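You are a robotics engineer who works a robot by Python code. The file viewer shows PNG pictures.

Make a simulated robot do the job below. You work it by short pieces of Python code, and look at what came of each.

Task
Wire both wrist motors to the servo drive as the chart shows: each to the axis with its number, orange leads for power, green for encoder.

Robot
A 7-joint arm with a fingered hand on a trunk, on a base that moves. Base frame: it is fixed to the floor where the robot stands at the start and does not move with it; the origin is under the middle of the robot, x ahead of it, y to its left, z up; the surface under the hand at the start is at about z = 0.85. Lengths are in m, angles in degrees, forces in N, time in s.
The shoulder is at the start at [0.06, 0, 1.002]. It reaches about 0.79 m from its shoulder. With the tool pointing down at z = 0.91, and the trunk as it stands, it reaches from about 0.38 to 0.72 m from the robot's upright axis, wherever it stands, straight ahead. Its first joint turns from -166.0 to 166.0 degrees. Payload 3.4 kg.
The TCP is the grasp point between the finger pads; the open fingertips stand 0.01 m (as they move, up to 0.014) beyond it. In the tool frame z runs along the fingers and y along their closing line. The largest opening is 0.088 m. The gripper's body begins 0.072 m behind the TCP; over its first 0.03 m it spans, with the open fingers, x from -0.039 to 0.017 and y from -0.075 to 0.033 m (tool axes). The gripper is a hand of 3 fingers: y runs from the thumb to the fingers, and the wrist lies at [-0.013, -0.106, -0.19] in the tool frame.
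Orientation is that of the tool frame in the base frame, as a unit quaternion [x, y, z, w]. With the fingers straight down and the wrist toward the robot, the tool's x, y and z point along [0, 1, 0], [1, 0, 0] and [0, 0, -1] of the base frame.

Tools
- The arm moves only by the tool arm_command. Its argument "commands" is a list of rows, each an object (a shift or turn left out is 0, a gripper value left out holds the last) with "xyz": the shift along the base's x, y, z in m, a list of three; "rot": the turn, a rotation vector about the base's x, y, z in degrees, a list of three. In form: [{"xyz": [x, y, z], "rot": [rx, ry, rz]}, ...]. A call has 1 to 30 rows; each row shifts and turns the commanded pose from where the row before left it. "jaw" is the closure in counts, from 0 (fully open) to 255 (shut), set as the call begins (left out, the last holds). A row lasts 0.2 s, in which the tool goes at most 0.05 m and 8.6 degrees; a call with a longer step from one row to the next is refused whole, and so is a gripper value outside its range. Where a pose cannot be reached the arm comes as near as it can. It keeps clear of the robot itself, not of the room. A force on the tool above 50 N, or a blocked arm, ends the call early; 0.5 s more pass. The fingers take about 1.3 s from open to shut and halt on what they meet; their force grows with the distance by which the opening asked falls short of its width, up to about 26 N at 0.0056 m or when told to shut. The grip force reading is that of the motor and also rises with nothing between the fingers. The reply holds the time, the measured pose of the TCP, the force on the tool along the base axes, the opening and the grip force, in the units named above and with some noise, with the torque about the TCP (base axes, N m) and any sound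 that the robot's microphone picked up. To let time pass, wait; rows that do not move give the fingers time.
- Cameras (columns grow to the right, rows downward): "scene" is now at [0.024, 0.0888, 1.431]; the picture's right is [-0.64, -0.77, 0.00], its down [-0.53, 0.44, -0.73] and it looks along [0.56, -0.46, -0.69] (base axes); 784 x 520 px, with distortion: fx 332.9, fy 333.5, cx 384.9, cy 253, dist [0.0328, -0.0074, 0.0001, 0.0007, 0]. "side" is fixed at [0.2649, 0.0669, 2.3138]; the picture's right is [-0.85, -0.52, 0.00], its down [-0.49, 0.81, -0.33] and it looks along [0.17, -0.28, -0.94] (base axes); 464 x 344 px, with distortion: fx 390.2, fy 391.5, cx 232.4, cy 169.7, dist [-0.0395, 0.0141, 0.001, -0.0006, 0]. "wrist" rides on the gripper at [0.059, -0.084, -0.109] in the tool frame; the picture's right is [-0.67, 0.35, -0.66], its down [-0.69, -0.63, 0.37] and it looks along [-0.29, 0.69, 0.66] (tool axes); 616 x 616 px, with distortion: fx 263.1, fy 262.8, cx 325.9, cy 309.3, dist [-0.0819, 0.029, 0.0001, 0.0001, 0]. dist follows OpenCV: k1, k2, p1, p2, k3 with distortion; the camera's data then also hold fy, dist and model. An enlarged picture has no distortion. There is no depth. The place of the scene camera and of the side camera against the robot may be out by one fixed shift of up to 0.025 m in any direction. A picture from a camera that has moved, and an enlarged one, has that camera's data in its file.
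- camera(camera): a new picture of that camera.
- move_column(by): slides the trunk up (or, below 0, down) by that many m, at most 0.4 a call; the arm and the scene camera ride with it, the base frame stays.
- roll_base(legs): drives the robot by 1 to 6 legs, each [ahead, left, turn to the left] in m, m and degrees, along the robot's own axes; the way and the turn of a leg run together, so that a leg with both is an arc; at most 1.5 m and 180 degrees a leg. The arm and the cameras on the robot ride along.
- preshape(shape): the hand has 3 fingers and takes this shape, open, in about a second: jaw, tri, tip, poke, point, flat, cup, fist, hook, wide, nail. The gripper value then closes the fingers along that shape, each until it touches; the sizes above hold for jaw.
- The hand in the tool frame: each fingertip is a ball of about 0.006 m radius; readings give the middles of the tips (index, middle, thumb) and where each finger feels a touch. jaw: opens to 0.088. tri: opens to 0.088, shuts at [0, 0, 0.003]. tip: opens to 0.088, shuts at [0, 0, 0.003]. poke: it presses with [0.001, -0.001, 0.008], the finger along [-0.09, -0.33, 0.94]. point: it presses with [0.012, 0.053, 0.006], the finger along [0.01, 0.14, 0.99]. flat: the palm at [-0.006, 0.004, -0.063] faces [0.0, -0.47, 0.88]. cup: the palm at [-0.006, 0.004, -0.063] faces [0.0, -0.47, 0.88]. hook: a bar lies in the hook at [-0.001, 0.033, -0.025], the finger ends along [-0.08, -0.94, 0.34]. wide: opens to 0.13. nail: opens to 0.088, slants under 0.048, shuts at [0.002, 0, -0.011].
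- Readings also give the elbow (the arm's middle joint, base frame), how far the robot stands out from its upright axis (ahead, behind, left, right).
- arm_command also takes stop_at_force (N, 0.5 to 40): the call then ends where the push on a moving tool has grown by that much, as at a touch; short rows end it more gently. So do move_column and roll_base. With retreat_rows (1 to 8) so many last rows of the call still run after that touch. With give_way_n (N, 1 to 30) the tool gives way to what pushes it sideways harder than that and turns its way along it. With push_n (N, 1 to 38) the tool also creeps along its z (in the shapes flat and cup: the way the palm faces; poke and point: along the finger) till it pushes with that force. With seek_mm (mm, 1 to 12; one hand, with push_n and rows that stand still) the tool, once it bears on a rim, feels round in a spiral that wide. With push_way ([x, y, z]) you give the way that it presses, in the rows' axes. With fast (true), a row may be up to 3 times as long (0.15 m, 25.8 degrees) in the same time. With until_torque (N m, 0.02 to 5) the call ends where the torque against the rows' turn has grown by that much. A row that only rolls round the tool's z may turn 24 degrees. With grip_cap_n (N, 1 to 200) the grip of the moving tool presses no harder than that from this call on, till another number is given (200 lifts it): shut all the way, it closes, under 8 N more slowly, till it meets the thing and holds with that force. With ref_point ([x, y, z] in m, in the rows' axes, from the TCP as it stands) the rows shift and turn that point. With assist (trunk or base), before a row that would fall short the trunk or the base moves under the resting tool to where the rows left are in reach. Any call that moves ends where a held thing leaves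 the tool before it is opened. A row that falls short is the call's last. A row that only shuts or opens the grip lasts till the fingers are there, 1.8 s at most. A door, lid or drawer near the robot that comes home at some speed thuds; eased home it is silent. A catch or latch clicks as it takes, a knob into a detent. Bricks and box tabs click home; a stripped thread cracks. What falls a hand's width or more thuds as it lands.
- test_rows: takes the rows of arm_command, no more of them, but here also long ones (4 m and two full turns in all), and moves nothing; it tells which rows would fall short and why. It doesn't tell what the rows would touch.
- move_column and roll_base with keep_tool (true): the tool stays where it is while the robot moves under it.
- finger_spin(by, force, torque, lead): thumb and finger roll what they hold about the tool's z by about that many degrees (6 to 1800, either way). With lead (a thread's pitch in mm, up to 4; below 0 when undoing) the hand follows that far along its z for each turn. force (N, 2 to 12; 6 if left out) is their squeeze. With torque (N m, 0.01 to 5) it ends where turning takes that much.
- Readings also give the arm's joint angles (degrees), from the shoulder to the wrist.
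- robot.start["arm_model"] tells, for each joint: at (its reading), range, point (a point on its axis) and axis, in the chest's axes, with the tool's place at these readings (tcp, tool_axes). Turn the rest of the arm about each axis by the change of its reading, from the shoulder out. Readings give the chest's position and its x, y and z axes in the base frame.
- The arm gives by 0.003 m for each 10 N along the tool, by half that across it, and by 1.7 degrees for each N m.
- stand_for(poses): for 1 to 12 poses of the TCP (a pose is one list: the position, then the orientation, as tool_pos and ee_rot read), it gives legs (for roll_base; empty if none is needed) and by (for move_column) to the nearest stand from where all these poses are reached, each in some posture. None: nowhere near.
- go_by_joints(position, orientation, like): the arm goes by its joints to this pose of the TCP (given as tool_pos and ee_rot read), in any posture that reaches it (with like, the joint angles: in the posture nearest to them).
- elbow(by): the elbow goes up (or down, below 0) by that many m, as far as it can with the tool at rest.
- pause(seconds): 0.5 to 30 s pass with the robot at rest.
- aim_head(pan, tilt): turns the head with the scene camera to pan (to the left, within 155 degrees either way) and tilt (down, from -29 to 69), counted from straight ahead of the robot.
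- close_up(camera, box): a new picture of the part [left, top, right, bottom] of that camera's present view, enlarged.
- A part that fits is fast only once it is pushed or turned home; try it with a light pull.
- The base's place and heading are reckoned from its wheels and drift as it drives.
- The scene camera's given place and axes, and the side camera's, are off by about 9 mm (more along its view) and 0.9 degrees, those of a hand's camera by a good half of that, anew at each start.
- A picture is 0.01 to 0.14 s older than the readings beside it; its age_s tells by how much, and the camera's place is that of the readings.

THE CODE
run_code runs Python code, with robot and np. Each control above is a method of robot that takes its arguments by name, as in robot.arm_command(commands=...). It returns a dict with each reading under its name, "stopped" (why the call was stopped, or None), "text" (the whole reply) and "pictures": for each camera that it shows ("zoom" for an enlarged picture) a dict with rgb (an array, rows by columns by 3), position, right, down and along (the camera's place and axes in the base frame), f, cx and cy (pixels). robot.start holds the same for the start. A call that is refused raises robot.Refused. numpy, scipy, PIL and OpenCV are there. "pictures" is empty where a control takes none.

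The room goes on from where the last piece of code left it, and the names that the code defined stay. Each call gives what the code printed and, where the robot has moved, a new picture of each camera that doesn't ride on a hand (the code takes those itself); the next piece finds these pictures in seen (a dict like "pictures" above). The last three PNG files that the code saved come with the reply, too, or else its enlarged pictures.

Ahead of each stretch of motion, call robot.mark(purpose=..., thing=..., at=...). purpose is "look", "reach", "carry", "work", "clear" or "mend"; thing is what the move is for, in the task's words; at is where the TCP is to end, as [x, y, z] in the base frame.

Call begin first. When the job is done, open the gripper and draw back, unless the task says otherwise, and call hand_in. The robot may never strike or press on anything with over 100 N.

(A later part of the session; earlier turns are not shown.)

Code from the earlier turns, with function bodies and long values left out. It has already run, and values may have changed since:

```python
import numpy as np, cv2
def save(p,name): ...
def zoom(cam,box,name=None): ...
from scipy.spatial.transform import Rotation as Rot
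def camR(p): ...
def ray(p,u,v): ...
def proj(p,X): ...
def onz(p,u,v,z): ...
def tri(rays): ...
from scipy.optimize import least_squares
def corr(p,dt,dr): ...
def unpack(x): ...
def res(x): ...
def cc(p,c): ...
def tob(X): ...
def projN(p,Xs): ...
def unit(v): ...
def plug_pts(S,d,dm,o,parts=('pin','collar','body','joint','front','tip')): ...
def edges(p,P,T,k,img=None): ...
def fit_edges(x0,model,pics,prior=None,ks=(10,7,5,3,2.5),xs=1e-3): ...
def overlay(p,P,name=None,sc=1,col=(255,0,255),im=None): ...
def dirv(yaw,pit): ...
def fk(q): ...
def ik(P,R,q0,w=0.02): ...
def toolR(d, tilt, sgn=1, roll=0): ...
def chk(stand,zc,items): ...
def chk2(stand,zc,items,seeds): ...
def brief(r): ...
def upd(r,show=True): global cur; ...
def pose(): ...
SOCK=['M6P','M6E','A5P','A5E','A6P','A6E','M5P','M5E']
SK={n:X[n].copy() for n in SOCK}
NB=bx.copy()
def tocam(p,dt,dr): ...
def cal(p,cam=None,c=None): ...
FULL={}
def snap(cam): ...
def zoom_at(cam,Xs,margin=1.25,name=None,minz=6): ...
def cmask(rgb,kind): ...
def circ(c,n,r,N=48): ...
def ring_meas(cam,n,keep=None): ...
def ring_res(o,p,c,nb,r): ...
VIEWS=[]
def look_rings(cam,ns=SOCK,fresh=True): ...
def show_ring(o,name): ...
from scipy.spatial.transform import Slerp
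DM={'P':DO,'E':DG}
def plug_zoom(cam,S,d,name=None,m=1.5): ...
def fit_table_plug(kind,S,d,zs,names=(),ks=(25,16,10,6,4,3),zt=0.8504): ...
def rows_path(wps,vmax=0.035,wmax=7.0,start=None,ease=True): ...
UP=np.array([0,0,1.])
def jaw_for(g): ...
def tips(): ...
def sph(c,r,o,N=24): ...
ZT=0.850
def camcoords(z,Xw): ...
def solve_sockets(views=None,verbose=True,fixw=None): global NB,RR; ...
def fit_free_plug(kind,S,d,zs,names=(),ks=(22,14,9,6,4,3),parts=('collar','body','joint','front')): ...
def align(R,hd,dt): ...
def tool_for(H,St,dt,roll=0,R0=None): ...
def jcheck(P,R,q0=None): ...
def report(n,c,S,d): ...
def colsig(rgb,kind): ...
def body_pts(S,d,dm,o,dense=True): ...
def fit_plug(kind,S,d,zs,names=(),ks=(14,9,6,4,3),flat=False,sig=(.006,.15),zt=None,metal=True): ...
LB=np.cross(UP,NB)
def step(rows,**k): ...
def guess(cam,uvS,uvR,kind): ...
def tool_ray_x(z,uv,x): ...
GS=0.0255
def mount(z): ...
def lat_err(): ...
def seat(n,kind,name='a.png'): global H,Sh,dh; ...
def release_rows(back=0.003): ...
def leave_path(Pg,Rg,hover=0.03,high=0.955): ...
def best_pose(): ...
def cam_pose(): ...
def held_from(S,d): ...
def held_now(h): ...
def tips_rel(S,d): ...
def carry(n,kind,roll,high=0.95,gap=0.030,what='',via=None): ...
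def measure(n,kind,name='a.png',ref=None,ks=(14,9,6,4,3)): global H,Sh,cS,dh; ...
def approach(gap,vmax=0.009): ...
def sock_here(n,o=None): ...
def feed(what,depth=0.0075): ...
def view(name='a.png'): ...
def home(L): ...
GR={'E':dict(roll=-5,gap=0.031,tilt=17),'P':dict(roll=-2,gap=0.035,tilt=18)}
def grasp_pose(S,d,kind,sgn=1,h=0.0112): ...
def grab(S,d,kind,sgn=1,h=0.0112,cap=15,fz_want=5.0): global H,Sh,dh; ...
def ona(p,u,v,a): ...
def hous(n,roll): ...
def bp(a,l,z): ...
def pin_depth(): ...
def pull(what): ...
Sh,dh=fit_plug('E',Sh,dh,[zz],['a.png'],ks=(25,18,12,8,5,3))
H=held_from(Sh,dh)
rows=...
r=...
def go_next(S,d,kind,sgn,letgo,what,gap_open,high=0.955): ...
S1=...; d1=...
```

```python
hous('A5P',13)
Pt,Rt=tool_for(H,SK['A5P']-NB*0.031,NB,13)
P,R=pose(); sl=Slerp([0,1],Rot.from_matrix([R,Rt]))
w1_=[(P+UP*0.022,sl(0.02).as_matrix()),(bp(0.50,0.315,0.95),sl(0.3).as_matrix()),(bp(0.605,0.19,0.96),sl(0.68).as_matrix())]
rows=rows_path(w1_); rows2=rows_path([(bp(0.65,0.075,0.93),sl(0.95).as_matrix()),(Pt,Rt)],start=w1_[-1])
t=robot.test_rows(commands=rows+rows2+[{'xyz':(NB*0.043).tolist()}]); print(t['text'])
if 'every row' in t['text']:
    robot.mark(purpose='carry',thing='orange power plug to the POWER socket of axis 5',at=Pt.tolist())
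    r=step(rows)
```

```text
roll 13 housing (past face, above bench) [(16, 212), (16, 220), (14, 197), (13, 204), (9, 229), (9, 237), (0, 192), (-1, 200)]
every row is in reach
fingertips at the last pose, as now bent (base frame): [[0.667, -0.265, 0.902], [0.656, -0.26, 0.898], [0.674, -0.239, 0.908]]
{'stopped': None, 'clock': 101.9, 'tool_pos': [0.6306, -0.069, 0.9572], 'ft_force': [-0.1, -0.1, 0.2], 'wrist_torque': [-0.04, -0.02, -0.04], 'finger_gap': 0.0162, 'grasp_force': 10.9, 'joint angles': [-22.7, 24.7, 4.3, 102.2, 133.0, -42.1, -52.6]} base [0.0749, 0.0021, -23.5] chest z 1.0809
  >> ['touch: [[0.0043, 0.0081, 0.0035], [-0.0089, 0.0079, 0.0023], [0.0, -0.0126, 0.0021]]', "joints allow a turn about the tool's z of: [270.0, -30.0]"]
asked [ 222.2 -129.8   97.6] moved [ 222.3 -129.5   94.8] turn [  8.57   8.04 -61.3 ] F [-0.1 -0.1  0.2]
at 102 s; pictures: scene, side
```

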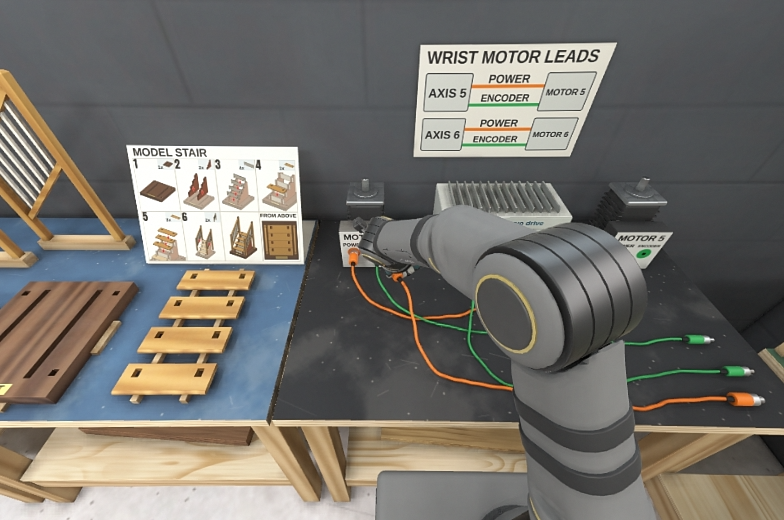

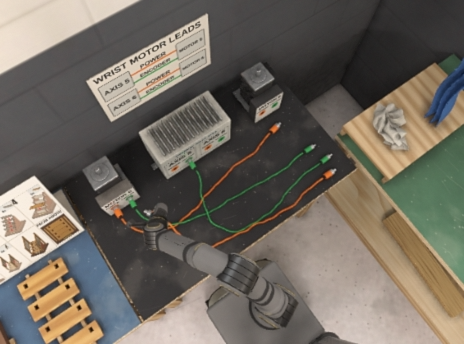

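```python
rows2=rows_path([(bp(0.65,0.075,0.93),sl(0.95).as_matrix()),(Pt,Rt)])
t=robot.test_rows(commands=rows2+[{'xyz':(NB*0.043).tolist()}]); print(t['text'])
if 'every row' in t['text']:
    r=step(rows2); measure('A5P','P',ref=['A5P']); save(FULL['wrist'],'b.png')
```

```text
every row is in reach
fingertips at the last pose, as now bent (base frame): [[0.668, -0.265, 0.906], [0.655, -0.26, 0.901], [0.674, -0.238, 0.911]]
{'stopped': None, 'clock': 103.7, 'tool_pos': [0.6283, -0.2372, 0.9098], 'ft_force': [-1.0, -0.3, 0.2], 'wrist_torque': [0.01, -0.06, -0.02], 'finger_gap': 0.016, 'grasp_force': 11.0, 'joint angles': [-8.9, 41.1, -1.9, 83.9, 144.9, -47.8, -52.8]} base [0.0749, 0.0021, -23.5] chest z 1.0806
  >> ['touch: [[0.0044, 0.0077, 0.0034], [-0.0075, 0.008, 0.0016], [-0.0002, -0.0131, 0.0015]]', "joints allow a turn about the tool's z of: [70.0, -40.0]"]
asked [  65.4 -154.1  -49.3] moved [  65.5 -154.9  -47.4] turn [  3.31   3.88 -28.86] F [-0.8 -0.7  0.2]
plug bench [0.6947 0.0376 0.9088] yaw 0.6 pitch 1.7 inl 30 7 36 in tool [22.4 -1.5  8.9] [ 0.958 -0.     0.288]
socket here - map [ 1.9 -1.1 -1.2] cov 0.94 rms 0.3
pin tip - hole (ahead,left,up) mm [-20.5   1.1   3.8] yaw 0.5 pitch 1.7
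in hand [22.9 -1.4  9.1] [0.957 0.    0.289] tips (along, across, inward) [[-18.9, 13.2, 1.4], [-32.7, 13.3, -3.2], [-23.0, -15.1, 0.1]]
at 104 s; pictures: scene, side, a.png, b.png
```

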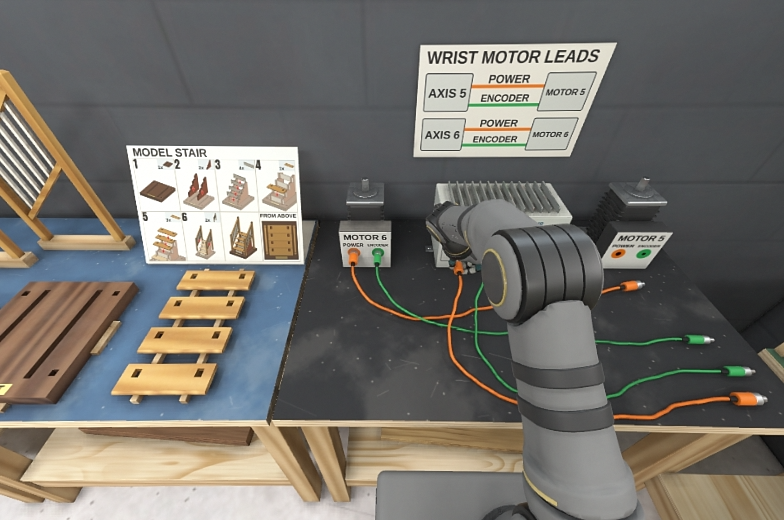

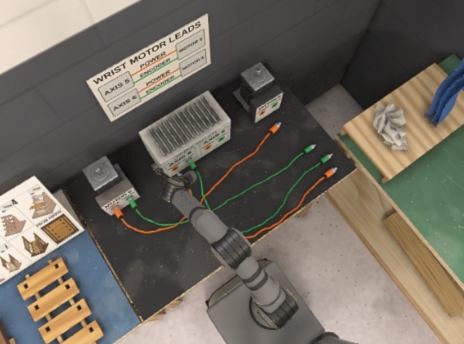

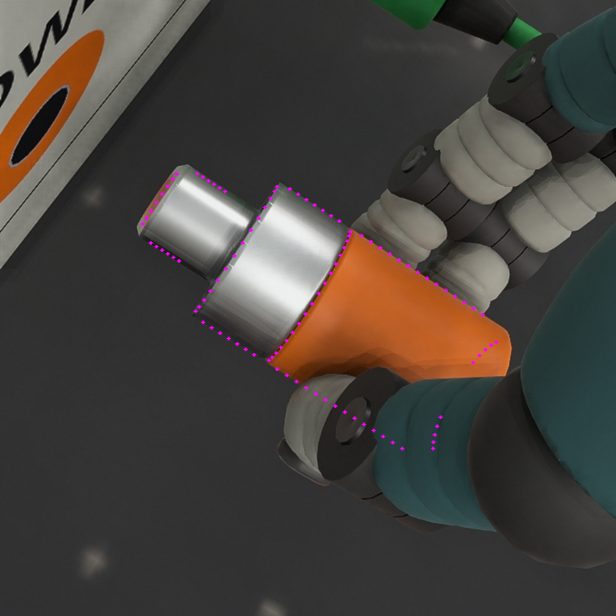

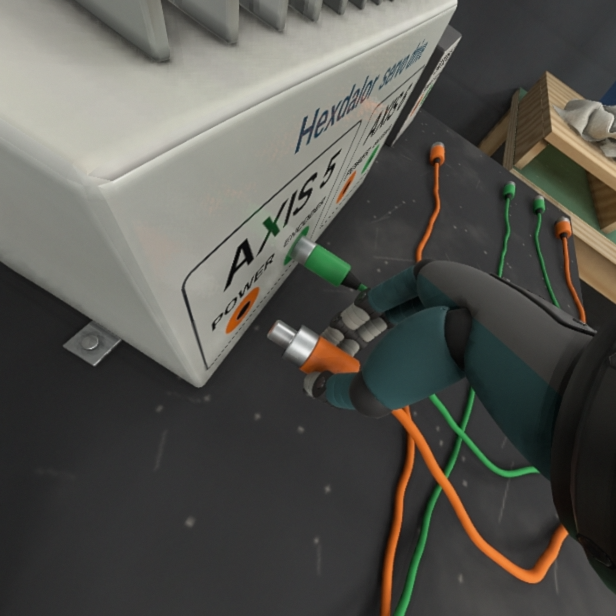

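```python
cFar=cS.copy()
r=approach(0.0055); measure('A5P','P',ref=['A5P']); print('vs far reading',(tob(cS-cFar)*1000).round(1))
```

```text
{'stopped': None, 'clock': 104.5, 'tool_pos': [0.6409, -0.2445, 0.9069], 'ft_force': [-0.3, -0.2, 0.3], 'wrist_torque': [0.01, -0.01, -0.03], 'finger_gap': 0.0163, 'grasp_force': 11.1, 'joint angles': [-7.6, 45.6, -0.7, 76.3, 146.3, -51.9, -55.6]} base [0.0749, 0.0021, -23.5] chest z 1.0807
  >> ['touch: [[0.0057, 0.0081, 0.0027], [-0.0078, 0.0079, 0.002], [0.0001, -0.0132, 0.0028]]', "joints allow a turn about the tool's z of: [50.0, -50.0]"]
asked [15.1 -0.8 -2.7] moved [14.5 -1.6 -2.9] turn [ 0.05  1.49 -0.6 ] F [-0.2 -0.3  0.3]
plug bench [0.7098 0.0359 0.9056] yaw 0.0 pitch -0.1 inl 30 7 35 in tool [23.1 -1.8  8.8] [0.956 0.    0.293]
socket here - map [ 2.1 -1.8 -0.4] cov 0.72 rms 0.14
pin tip - hole (ahead,left,up) mm [-5.7 -0.1 -0.4] yaw -0.1 pitch -0.1
in hand [22.8 -1.4  9.2] [0.956 0.001 0.293] tips (along, across, inward) [[-18.9, 13.2, 1.5], [-32.6, 13.3, -3.3], [-23.0, -15.1, 0.1]]
vs far reading [ 0.2 -0.7  0.7]
at 105 s; pictures: scene, side, a.png
```

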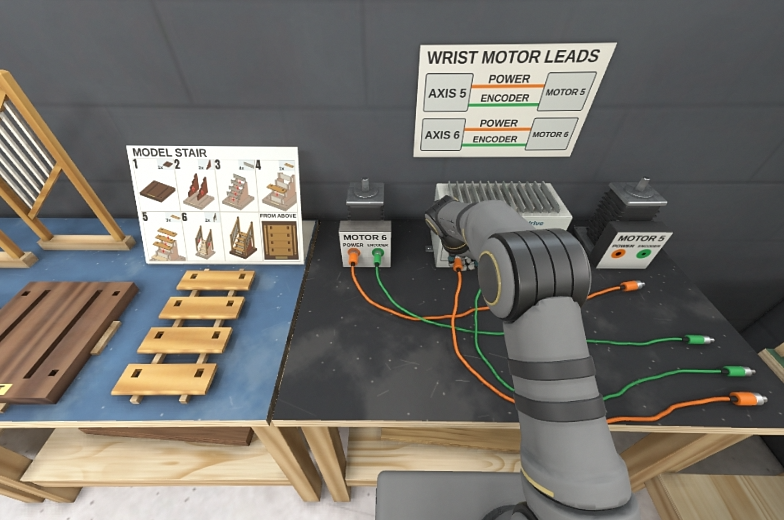

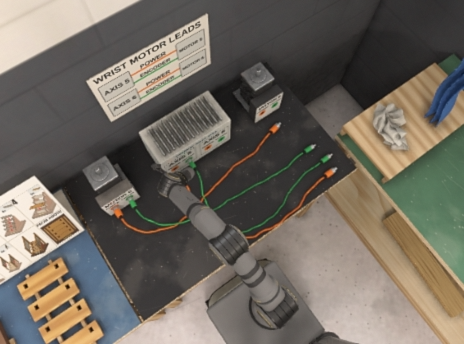

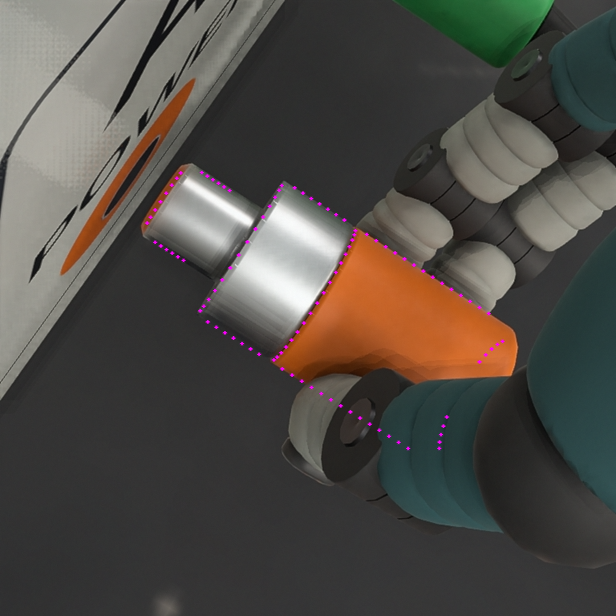

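```python
def inpin(n,kind):
    global H,Sh,dh
    snap('wrist'); S,d=held_now(H); zz=plug_zoom('wrist',S+d*0.005,d,m=1.2)
    Sh,dh=fit_plug(kind,S,d,[zz],['a.png'],ks=(18,12,8,5,3)); report(n,cS,Sh,dh); tips_rel(Sh,dh); H=held_from(Sh,dh)
r=feed('push the orange plug into the POWER socket of axis 5',depth=0.006); inpin('A5P','P')
```

```text
{'stopped': "stopped in row 7: the force on the tool changed by as much as was asked; the commanded pose now lies on the row's line, as far along as the tool got", 'clock': 106.7, 'tool_pos': [0.649, -0.2475, 0.9072], 'ft_force': [-1.8, 0.5, -0.7], 'wrist_torque': [0.0, 0.03, -0.01], 'finger_gap': 0.0155, 'grasp_force': 16.5, 'joint angles': [-5.1, 47.9, 3.1, 72.3, 143.8, -54.2, -55.3]} base [0.0749, 0.0021, -23.5] chest z 1.0803
  >> ['touch: [[0.0049, 0.0094, 0.0031], [-0.0088, 0.0077, 0.0018], [-0.0001, -0.0127, 0.0023]]', "joints allow a turn about the tool's z of: [40.0, -50.0]", "stopped in row 7: the force on the tool changed by as much as was asked; the commanded pose now lies on the row's line, as far along as the tool got"]
asked [11.7  0.1  0.4] moved [8.6 0.5 0.3] turn [-0.1  -0.01 -0.13] F [-1.8 -0.3 -0.7]
plug bench [0.7195 0.0359 0.9039] yaw 0.5 pitch -2.1 inl 30 7 33 in tool [23.6 -0.9 11. ] [ 0.945 -0.002  0.327]
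pin tip - hole (ahead,left,up) mm [ 4.   0.  -2.6] yaw 0.3 pitch -2.1
in hand [22.2 -1.2  9.9] [0.945 0.    0.326] tips (along, across, inward) [[-18.6, 13.0, 1.7], [-32.1, 13.1, -3.5], [-22.6, -15.3, 0.2]]
at 107 s; pictures: scene, side, a.png
```

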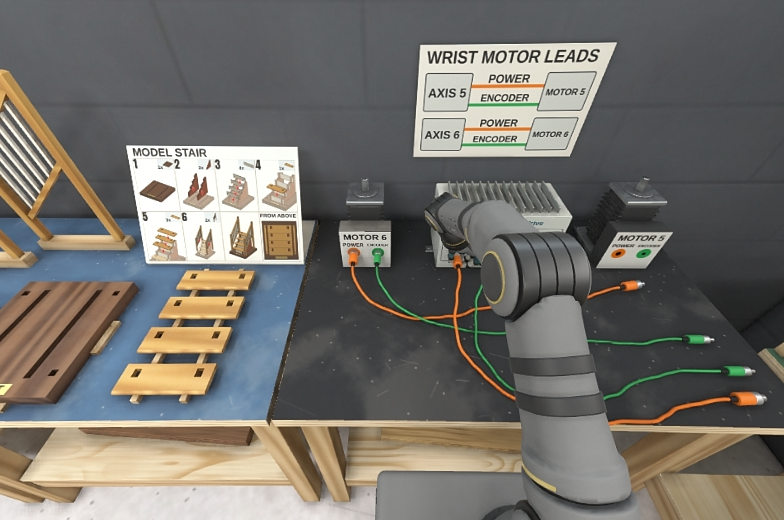

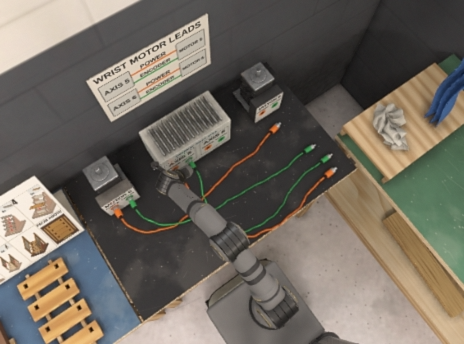

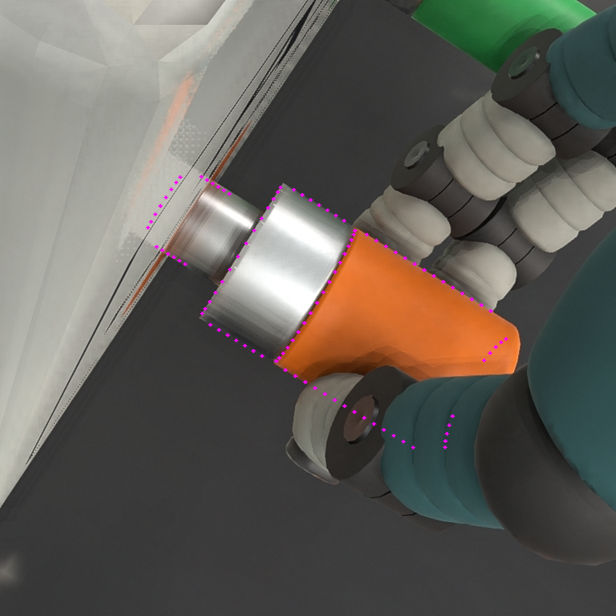

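```python
def home(L,sgn=1,cap=22,lat=np.zeros(3),rot=np.zeros(3)):
    n=int(np.ceil(L/0.0022))
    rows=[{'xyz':(NB*0.0005+lat).tolist(),'rot':np.array(rot).tolist()}]+[{'xyz':(NB*(L-0.0005)/n+LB*sgn*0.0008/n).tolist(),'rot':[0,0,-2.4*sgn/n]}]*n
    r=step(rows,stop_at_force=18,grip_cap_n=cap); print(r['fingertips']); return r
r=home(0.016,lat=-UP*0.0007,rot=-LB*0.8); view()
if 'snap' in r['text']: r=pull('light pull on the orange plug in axis 5')
snap('scene'); zoom_at('scene',[SK['A5P']+LB*0.03,SK['A5E'],SK['A5P']-NB*0.06],1.2,'c.png');
```

```text
{'stopped': None, 'clock': 109.6, 'tool_pos': [0.6615, -0.2525, 0.9072], 'ft_force': [-7.8, 1.1, -1.4], 'wrist_torque': [-0.01, -0.04, 0.09], 'finger_gap': 0.014, 'grasp_force': 22.2, 'joint angles': [-5.5, 51.6, 3.1, 66.0, 144.1, -57.2, -54.5]} base [0.075, 0.002, -23.5] chest z 1.0809
  >> ['touch: [[0.001, 0.0087, 0.0031], [-0.0104, 0.0092, 0.0026], [-0.003, -0.0128, 0.0021]]', "joints allow a turn about the tool's z of: [30.0, -50.0]", 'heard: snap']
asked [16.   0.8 -0.7] moved [13.5  0.4  0. ] turn [-0.22 -0.59 -2.16] F [-7.6 -2.1 -1.4]
[[0.0001, 0.0126, 0.0033], [-0.0094, 0.0119, 0.0028], [-0.0032, -0.0158, 0.0021]]
{'stopped': None, 'clock': 110.9, 'tool_pos': [0.6601, -0.2498, 0.9058], 'ft_force': [0.8, -0.7, -0.7], 'wrist_torque': [-0.07, -0.04, 0.18], 'finger_gap': 0.0143, 'grasp_force': 22.3, 'joint angles': [-5.6, 50.5, 3.1, 67.9, 143.8, -56.3, -53.7]} base [0.075, 0.002, -23.5] chest z 1.0803
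  >> ['touch: [[0.0014, 0.0089, 0.0028], [-0.0093, 0.0079, 0.002], [-0.0006, -0.0131, 0.0016]]', "joints allow a turn about the tool's z of: [30.0, -50.0]"]
asked [-6. -0.  0.] moved [-2.4  1.9 -1.4] turn [ 0.02 -0.24  0.09] F [ 1.  -0.3 -0.7]
at 111 s; pictures: scene, side, a.png, b.png, c.png
```

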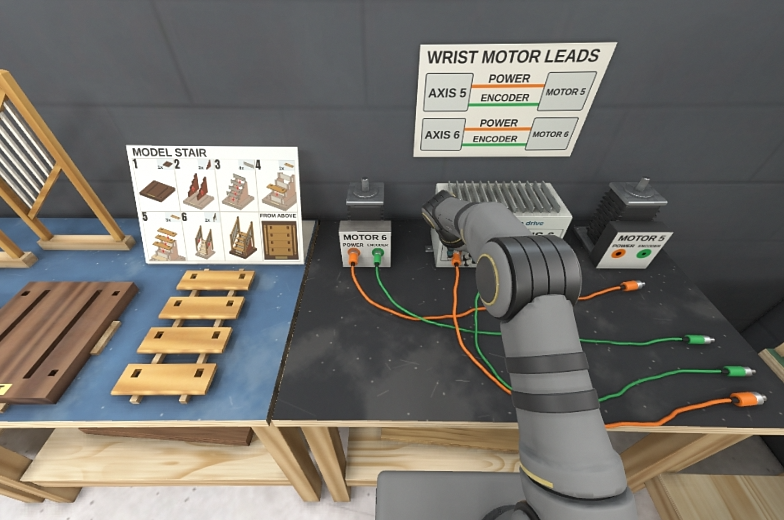

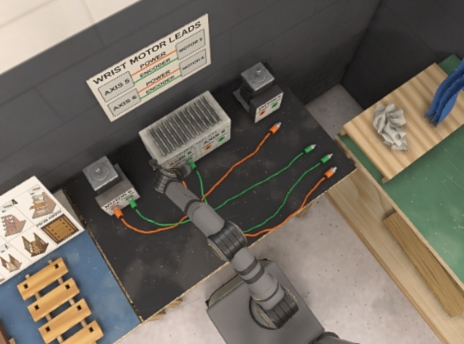

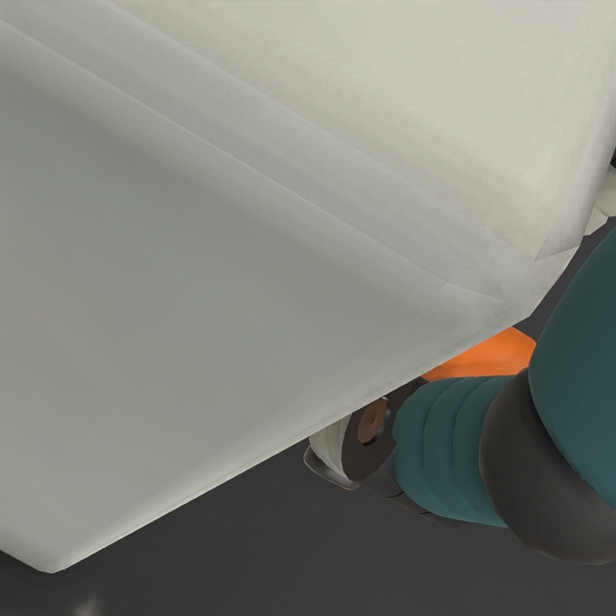

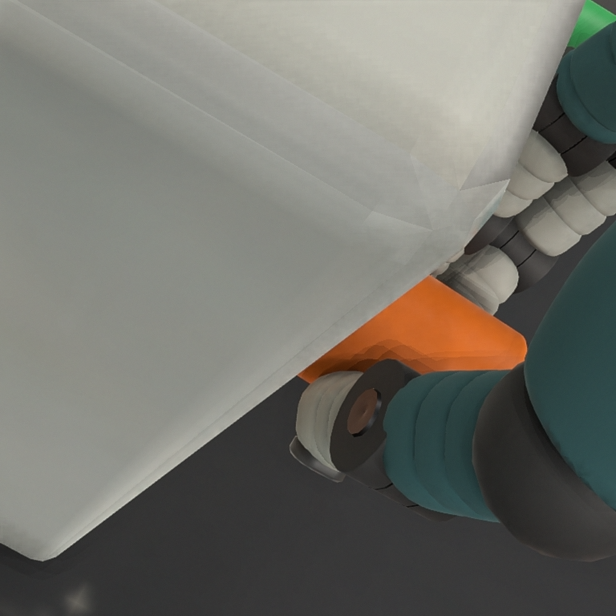

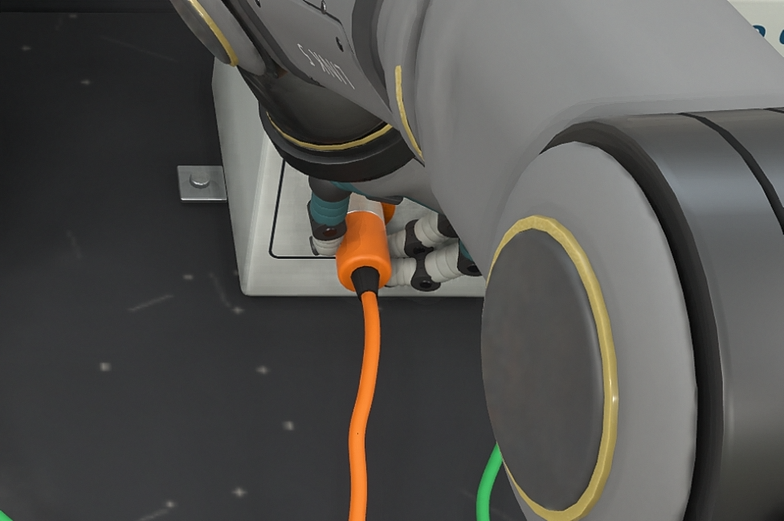

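```python
r=step([{'xyz':(-NB*0.0011).tolist()}]*2+[{}])
snap('scene'); snap('side')
RP={}
for nm,kind,a,b in [('R4','P',(640,285),(622,287)),('R3','E',(708,340),(686,339)),('R2','E',(748,372),(724,371)),('R1','P',(759,399),(733,399))]:
    S,d=guess('scene',a,b,kind)
    RP[nm]=fit_plug(kind,S,d,[plug_zoom('scene',S,d)],[nm+'.png'] if nm in('R4','R1','R3') else [],flat=True,zt=ZT,ks=(25,16,10,6,4,3))
```

```text
{'stopped': None, 'clock': 111.9, 'tool_pos': [0.6582, -0.2503, 0.9074], 'ft_force': [4.4, -2.1, -0.5], 'wrist_torque': [-0.05, -0.05, 0.12], 'finger_gap': 0.0134, 'grasp_force': 21.8, 'joint angles': [-5.6, 50.0, 3.0, 68.8, 143.7, -55.9, -53.4]} base [0.075, 0.0021, -23.5] chest z 1.0803
  >> ['touch: [[0.0013, 0.0096, 0.0038], [-0.0096, 0.0071, 0.0015], [-0.0007, -0.0127, 0.0025]]', "joints allow a turn about the tool's z of: [40.0, -50.0]"]
asked [-2.2 -0.   0. ] moved [-1.5 -1.2  1.6] turn [0. 0. 0.] F [ 4.9 -0.2 -0.5]
plug bench [ 0.6718 -0.4172  0.8525] yaw -78.0 pitch 0.0 inl 30 30 36 in tool [ -1.2 454.5 -47.5] [ 0.295  0.947 -0.127]
plug bench [ 0.5133 -0.4714  0.8556] yaw -90.3 pitch 0.0 inl 30 30 36 in tool [-145.3  512.2 -110.6] [ 0.094  0.976 -0.198]
plug bench [ 0.4422 -0.4981  0.8574] yaw -88.6 pitch 0.0 inl 30 30 36 in tool [-209.6  540.2 -139.7] [ 0.122  0.974 -0.189]
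plug bench [ 0.3906 -0.4783  0.8537] yaw -83.9 pitch 0.0 inl 30 30 36 in tool [-261.7  523.5 -148.5] [ 0.199  0.966 -0.162]
at 112 s; pictures: scene, side, R4.png, R3.png, R1.png
```

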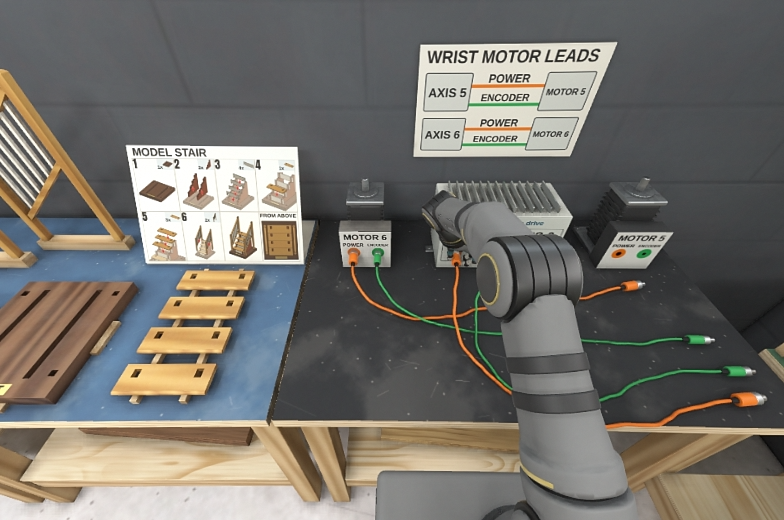

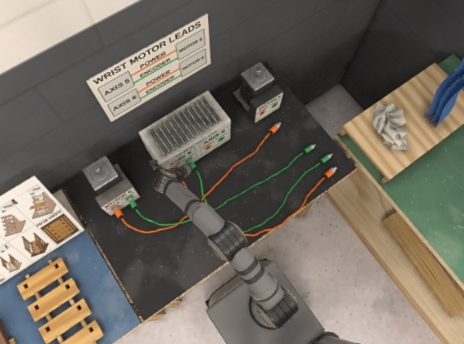

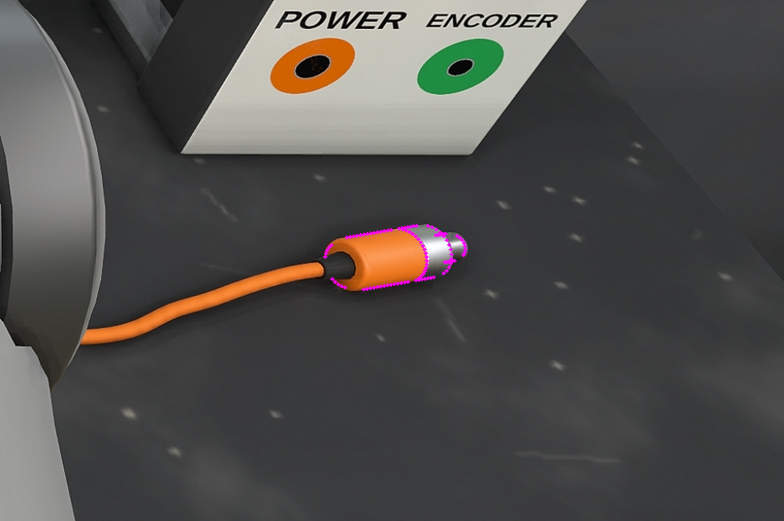

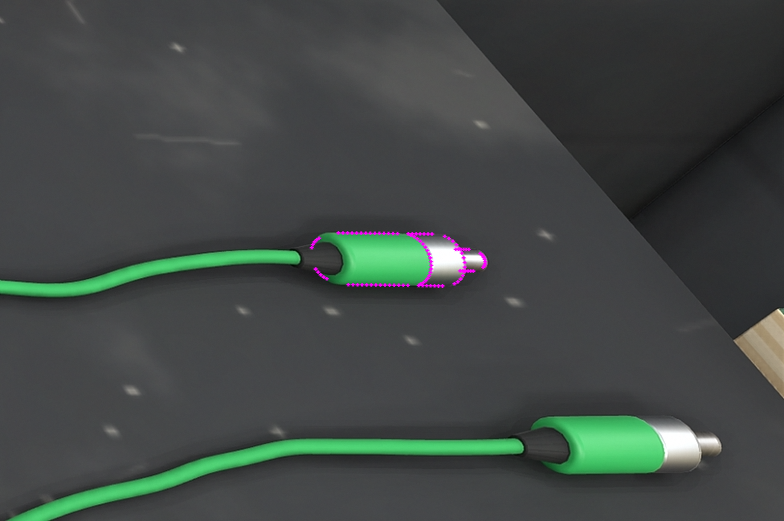

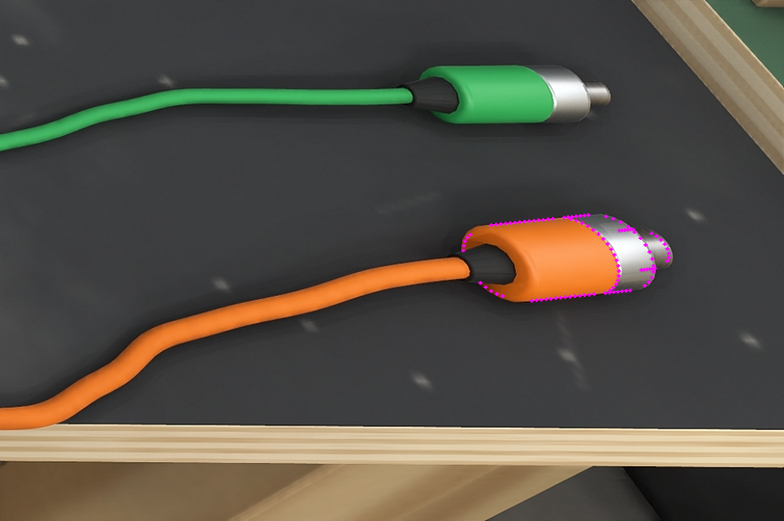

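```python
def to_table(cam,S,kind):
    o=cal(FULL[cam])['position']; z=ZT+DM[kind][2]; return o+(S-o)*(z-o[2])/(S[2]-o[2])
for nm,kind in [('R4','P'),('R3','E'),('R2','E'),('R1','P')]:
    RP[nm]=(to_table('scene',RP[nm][0],kind),RP[nm][1]); print(nm,tob(RP[nm][0]).round(4))
def grasp_pose(S,d,kind,sgn=1,h=0.0112):
    g=GR[kind]; d=unit([d[0],d[1],0])
    R=toolR(d,g['tilt'] if sgn>0 else 18,sgn,g['roll'] if sgn>0 else 0); P=S-d*(GS if sgn>0 else 0.0295); P[2]=ZT+h; return P,R
Pg,Rg=grasp_pose(*RP['R4'],'P',-1)
P,R=pose(); P=P+NB*0.002; sl=Slerp([0,1],Rot.from_matrix([R,Rg]))
Pm=bp(0.61,0.0,0.985)
rows=release_rows(0.002)+rows_path([(P-R[:,2]*0.04,R),(Pm,sl(0.3).as_matrix())],start=(P,R))
t=robot.test_rows(commands=rows); print(t['text'])
if 'every row' in t['text']:
    robot.mark(purpose='clear',thing='let go of the orange plug in axis 5',at=Pm.tolist())
    r=step(rows[:2],jaw=jaw_for(0.035)); r=step(rows[2:])
    robot.mark(purpose='reach',thing='free plug of motor 6\'s orange power lead',at=Pg.tolist())
    r=upd(robot.roll_base(legs=[[0,-0.23,0]]))
    snap('wrist'); save(FULL['wrist'],'a.png')
```

```text
R4 [ 0.6641 -0.4088  0.861 ]
R3 [ 0.5111 -0.4677  0.859 ]
R2 [ 0.4414 -0.4963  0.859 ]
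R1 [ 0.3873 -0.4704  0.861 ]
every row is in reach
fingertips at the last pose, as now bent (base frame): [[0.559, -0.256, 0.981], [0.548, -0.255, 0.979], [0.555, -0.227, 0.982]]
{'stopped': None, 'clock': 113.0, 'tool_pos': [0.6583, -0.2495, 0.9067], 'ft_force': [0.0, 0.9, 0.5], 'wrist_torque': [0.03, -0.01, 0.0], 'finger_gap': 0.0303, 'grasp_force': 0.1, 'joint angles': [-5.6, 50.5, 3.1, 68.0, 143.8, -56.5, -53.5]} base [0.0749, 0.0021, -23.5] chest z 1.0804
  >> ["joints allow a turn about the tool's z of: [30.0, -50.0]"]
asked [2. 0. 0.] moved [-0.2  0.8 -0.7] turn [ 0.15  0.16 -0.33] F [-0.4  0.8  0.5]
{'stopped': None, 'clock': 115.0, 'tool_pos': [0.5552, -0.245, 0.9847], 'ft_force': [0.6, -0.1, -0.9], 'wrist_torque': [-0.02, -0.02, -0.01], 'finger_gap': 0.0337, 'grasp_force': 0.1, 'joint angles': [1.5, 18.6, 6.5, 105.4, 132.3, -42.4, -77.7]} base [0.0749, 0.0021, -23.5] chest z 1.0801
  >> ["joints allow a turn about the tool's z of: [110.0, -40.0]"]
asked [-95.3 -35.4  77.6] moved [-96.2 -37.3  78. ] turn [-12.14   4.67  31.31] F [ 0.6  0.1 -0.9]
{'stopped': None, 'clock': 116.8, 'tool_pos': [0.4649, -0.4536, 0.9841], 'ft_force': [0.3, 0.1, 0.7], 'wrist_torque': [0.01, -0.01, -0.03], 'finger_gap': 0.0337, 'grasp_force': 0.0, 'joint angles': [1.4, 18.7, 6.5, 105.4, 132.3, -42.5, -77.6]} base [-0.0161, -0.2066, -23.6] chest z 1.0803
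at 117 s; pictures: scene, side, a.png
```

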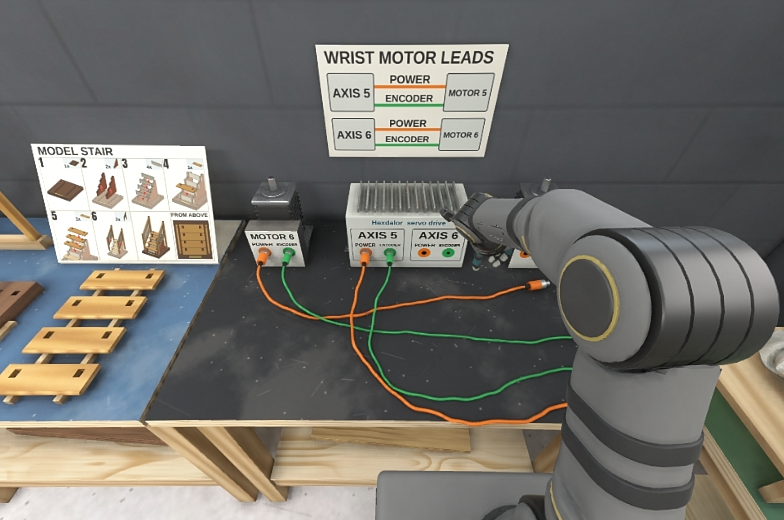

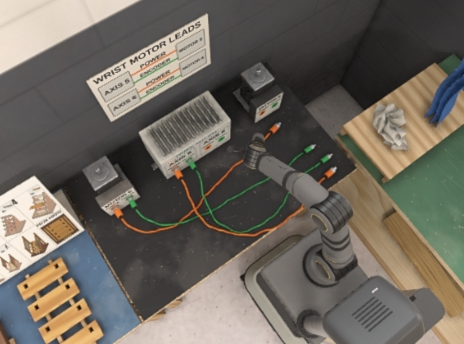

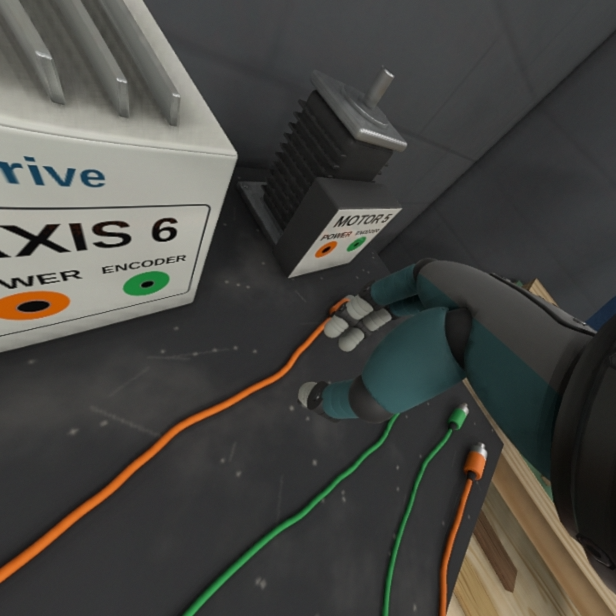

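```python
VIEWS_A=VIEWS; VIEWS=[]; SK_A={k:v.copy() for k,v in SK.items()}
os_=look_rings('wrist',['A6P','A6E','M5P','M5E'],fresh=False)
def rigid_update(os_,yaw_sd=0.003):
    global NB,LB
    c0=np.mean([SK[o['n']] for o in os_],0)
    def tf(x): R=Rot.from_rotvec([0,0,x[3]]).as_matrix(); return (lambda X:c0+R@(X-c0)+x[:3]),R
    def rr(x):
        f,R=tf(x); return np.concatenate([ring_res(o,cal(o['p']),f(SK[o['n']]),R@NB,0.016) for o in os_]+[[x[3]/yaw_sd]])
    best=None
    o=os_[0]; p=cal(o['p']); oo,d=ray(p,*o['E'][0]); x0=np.r_[oo+d*np.linalg.norm(SK[o['n']]-oo)-SK[o['n']],0]
    s=least_squares(rr,x0,x_scale=1e-3,loss='soft_l1'); f,R=tf(s.x)
    print('shift',(tob(s.x[:3])*1000).round(1),'yaw',np.degrees(s.x[3]).round(2),'rms',s.fun.std().round(2))
    return f,R
for o in os_: sock_here(o['n'],o)
f,Rz=rigid_update(os_)
os2=look_rings('scene',['A6P','A6E']); 
for o in os2: print(o['n'],'scene px offset',(np.array(o['E'][0])-proj(cal(o['p']),f(SK[o['n']]))).round(1))
```

```text
wrist [('A6P', 0.85, [13.7, -6.5]), ('A6E', 1.0, [13.8, -5.5]), ('M5P', 0.95, [5.9, -2.9]), ('M5E', 0.94, [5.4, -2.3])]
socket here - map [ 0.6 -2.7 -1.1] cov 0.85 rms 0.17
socket here - map [ 0.3 -2.6 -0.7] cov 1.0 rms 0.19
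socket here - map [ 0.7 -3.2 -1. ] cov 0.95 rms 0.11
socket here - map [ 0.3 -2.6 -0.3] cov 0.94 rms 0.16
shift [ 0.3 -2.6 -0.5] yaw 0.03 rms 0.38
scene [('A6P', 1.0, [2.7, -0.1]), ('A6E', 1.0, [2.6, -0.2])]
A6P scene px offset [-3.2 -0.7]
A6E scene px offset [-3.3 -0.7]
at 117 s; pictures: 359_zoom.png, 361_zoom.png, 362_zoom.png
```

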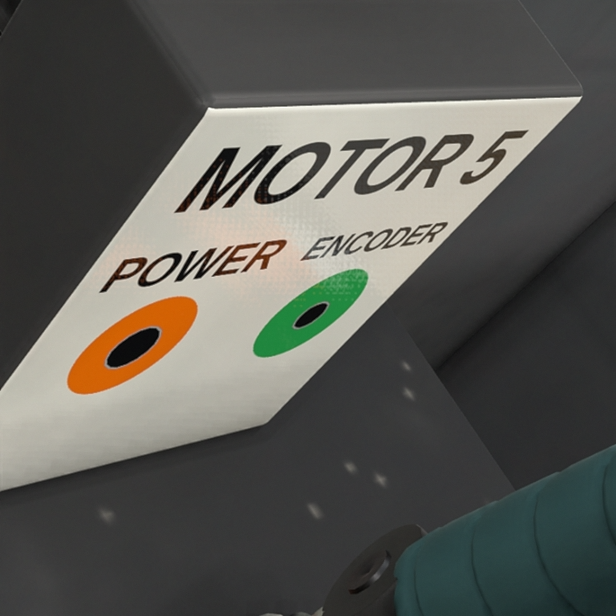

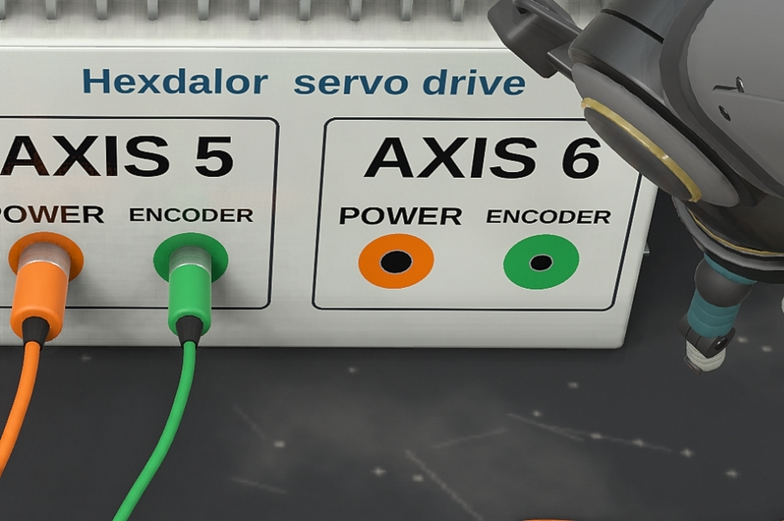

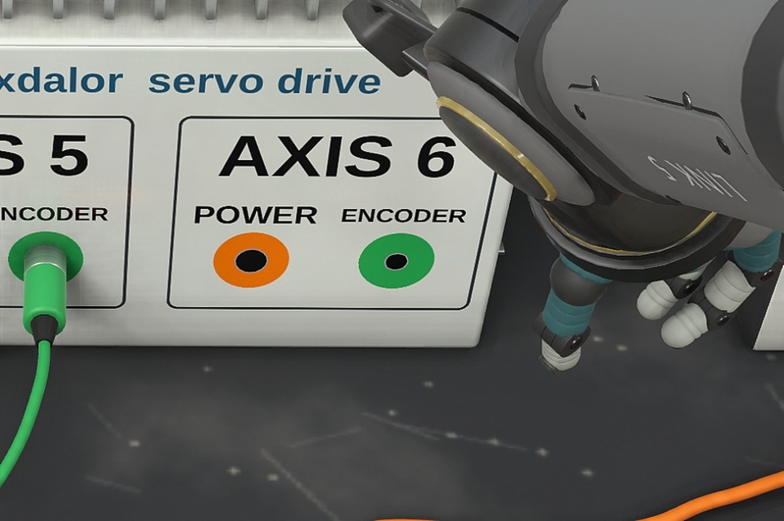

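```python
for n in SOCK: SK[n]=f(SK[n])
for nm in RP: RP[nm]=(f(RP[nm][0]),RP[nm][1])
S,d=guess('scene',(546,284),(528,286),'P'); S,d=fit_plug('P',RP['R4'][0],RP['R4'][1],[plug_zoom('scene',*RP['R4'])],flat=True,zt=ZT); print(tob(to_table('scene',S,'P')))
Pg,Rg=grasp_pose(*RP['R4'],'P',-1)
P,R=pose(); sl=Slerp([0,1],Rot.from_matrix([R,Rg]))
rows=rows_path([(bp(0.625,-0.35,0.94),sl(0.72).as_matrix()),(Pg+UP*0.03-NB*0.003,Rg)])
t=robot.test_rows(commands=rows+[{'xyz':[0,0,-0.032]}]); print(len(rows),t['text'])
if 'every row' in t['text']:
    r=step(rows)
    w=snap('wrist'); save(w,'b.png')
    S4,d4=fit_plug('P',*RP['R4'],[plug_zoom('wrist',*RP['R4'])],['a.png'],flat=True,zt=ZT,ks=(25,16,10,6,4,3))
    snap('scene'); zoom_at('scene',[RP['R4'][0],SK['M5E'],SK['A6E']+UP*0.15],1.2,'c.png')
```

```text
plug bench [ 0.6738 -0.416   0.8501] yaw -78.1 pitch -0.0 inl 30 30 36 in tool [-52.7 201.  119.5] [-0.27   0.959 -0.083]
[ 0.6639 -0.4092  0.861 ]
12 every row is in reach
fingertips at the last pose, as now bent (base frame): [[0.47, -0.615, 0.853], [0.467, -0.628, 0.857], [0.423, -0.61, 0.856]]
{'stopped': None, 'clock': 120.5, 'tool_pos': [0.4462, -0.6129, 0.8914], 'ft_force': [0.2, -0.2, -0.4], 'wrist_torque': [-0.01, 0.0, 0.0], 'finger_gap': 0.0337, 'grasp_force': 0.1, 'joint angles': [51.0, 46.5, 38.6, 92.9, 117.4, -14.7, -172.9]} base [-0.0161, -0.2064, -23.6] chest z 1.0805
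  >> ["joints allow a turn about the tool's z of: [0.0, 0.0]"]
asked [  47.3 -154.2  -92.9] moved [  46.9 -153.4  -92.7] turn [-28.37  10.98  72.8 ] F [ 0.3 -0.1 -0.4]
plug bench [ 0.6644 -0.411   0.861 ] yaw -78.1 pitch -0.0 inl 30 30 25 in tool [-19.6   3.2  38.3] [-0.951 -0.003  0.31 ]
at 120 s; pictures: scene, side, b.png, a.png, c.png
```

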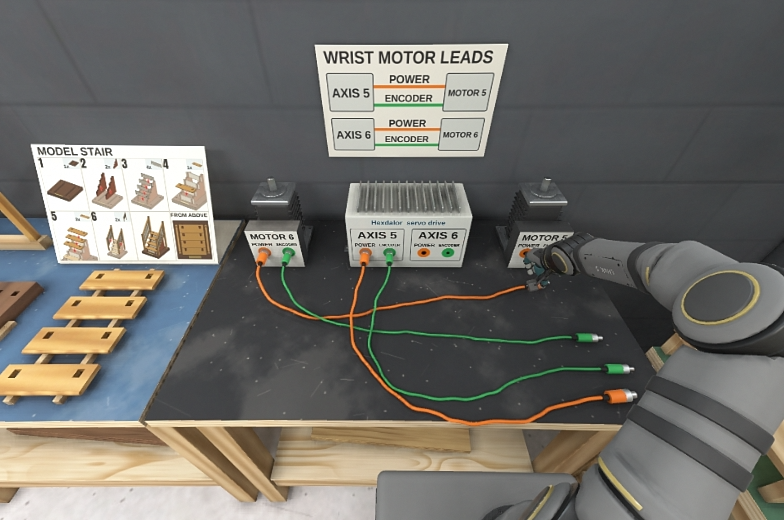

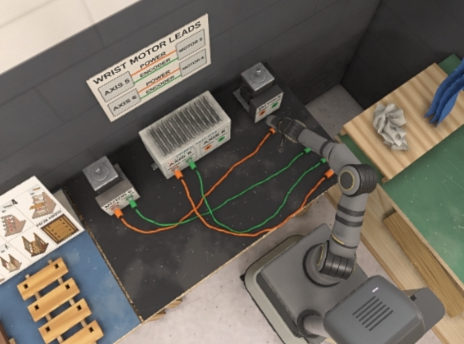

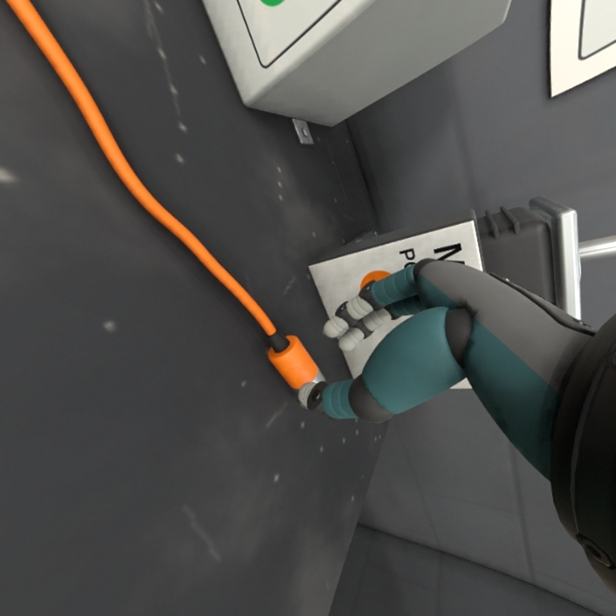

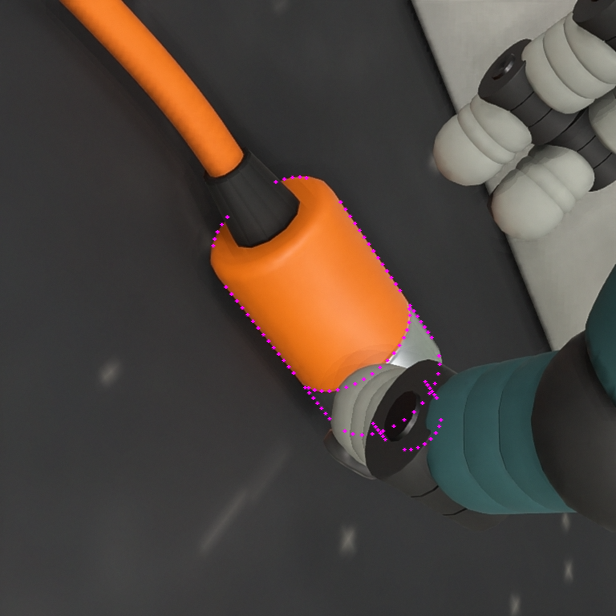

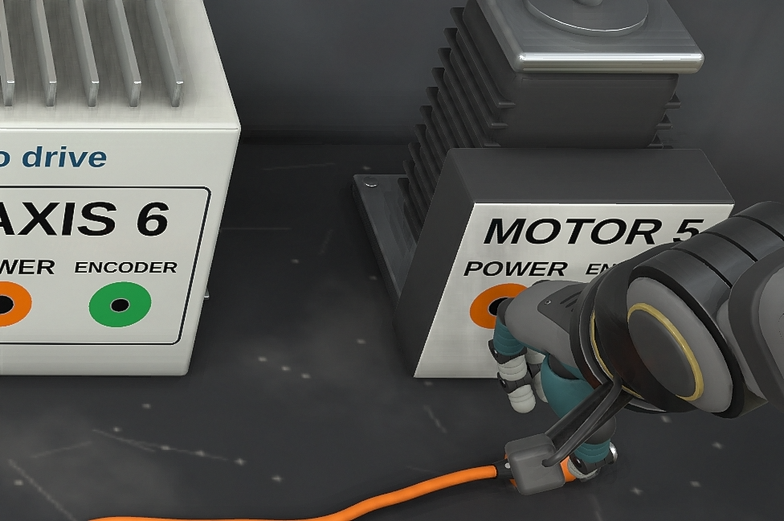

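```python
Pg,Rg=grasp_pose(S4,d4,'P',-1)
Hp=(Rg.T@(S4-Pg),Rg.T@d4)
down=rows_path([(Pg,Rg)],vmax=0.014)
for roll in (0,-12,10):
    Pt,Rt=tool_for(Hp,SK['A6P']-NB*0.031,NB,roll); sl=Slerp([0,1],Rot.from_matrix([Rg,Rt]))
    rows=rows_path([(Pg+UP*0.022-NB*0.002,sl(0.02).as_matrix()),(bp(0.625,-0.31,0.935),sl(0.35).as_matrix()),(bp(0.635,-0.17,0.935),sl(0.85).as_matrix()),(Pt,Rt)],start=(Pg,Rg))
    t=robot.test_rows(commands=down+rows+[{'xyz':(NB*0.043).tolist()}]); print(roll,len(down),len(rows),t['text'])
```

```text
0 3 12 would fall short: row 5, 6, 7, 8, 9, 10, 11, 12, 13, 14, 15, 16 (row 5: joint 7 at its end (1 is at the shoulder); short by 0.01 m and 3.0 degrees; another posture of the arm reaches the last pose; with assist the robot looks for a place from which the rows are in reach)
fingertips at the last pose, as now bent (base frame): [[0.609, -0.368, 0.9], [0.621, -0.373, 0.904], [0.594, -0.413, 0.902]]
-12 3 12 would fall short: row 5, 6, 7, 8, 9, 10, 11, 12, 13, 14, 15, 16 (row 5: joint 7 at its end (1 is at the shoulder); short by 0.01 m and 3.0 degrees; another posture of the arm reaches the last pose; with assist the robot looks for a place from which the rows are in reach)
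fingertips at the last pose, as now bent (base frame): [[0.609, -0.369, 0.895], [0.621, -0.374, 0.899], [0.594, -0.413, 0.907]]
10 3 12 would fall short: row 5, 6, 7, 8, 9, 10, 11, 12, 13, 14, 15, 16 (row 5: joint 7 at its end (1 is at the shoulder); short by 0.011 m and 3.0 degrees; another posture of the arm reaches the last pose; with assist the robot looks for a place from which the rows are in reach)
fingertips at the last pose, as now bent (base frame): [[0.609, -0.368, 0.904], [0.621, -0.374, 0.909], [0.595, -0.412, 0.898]]
at 120 s; pictures: scene, side
```

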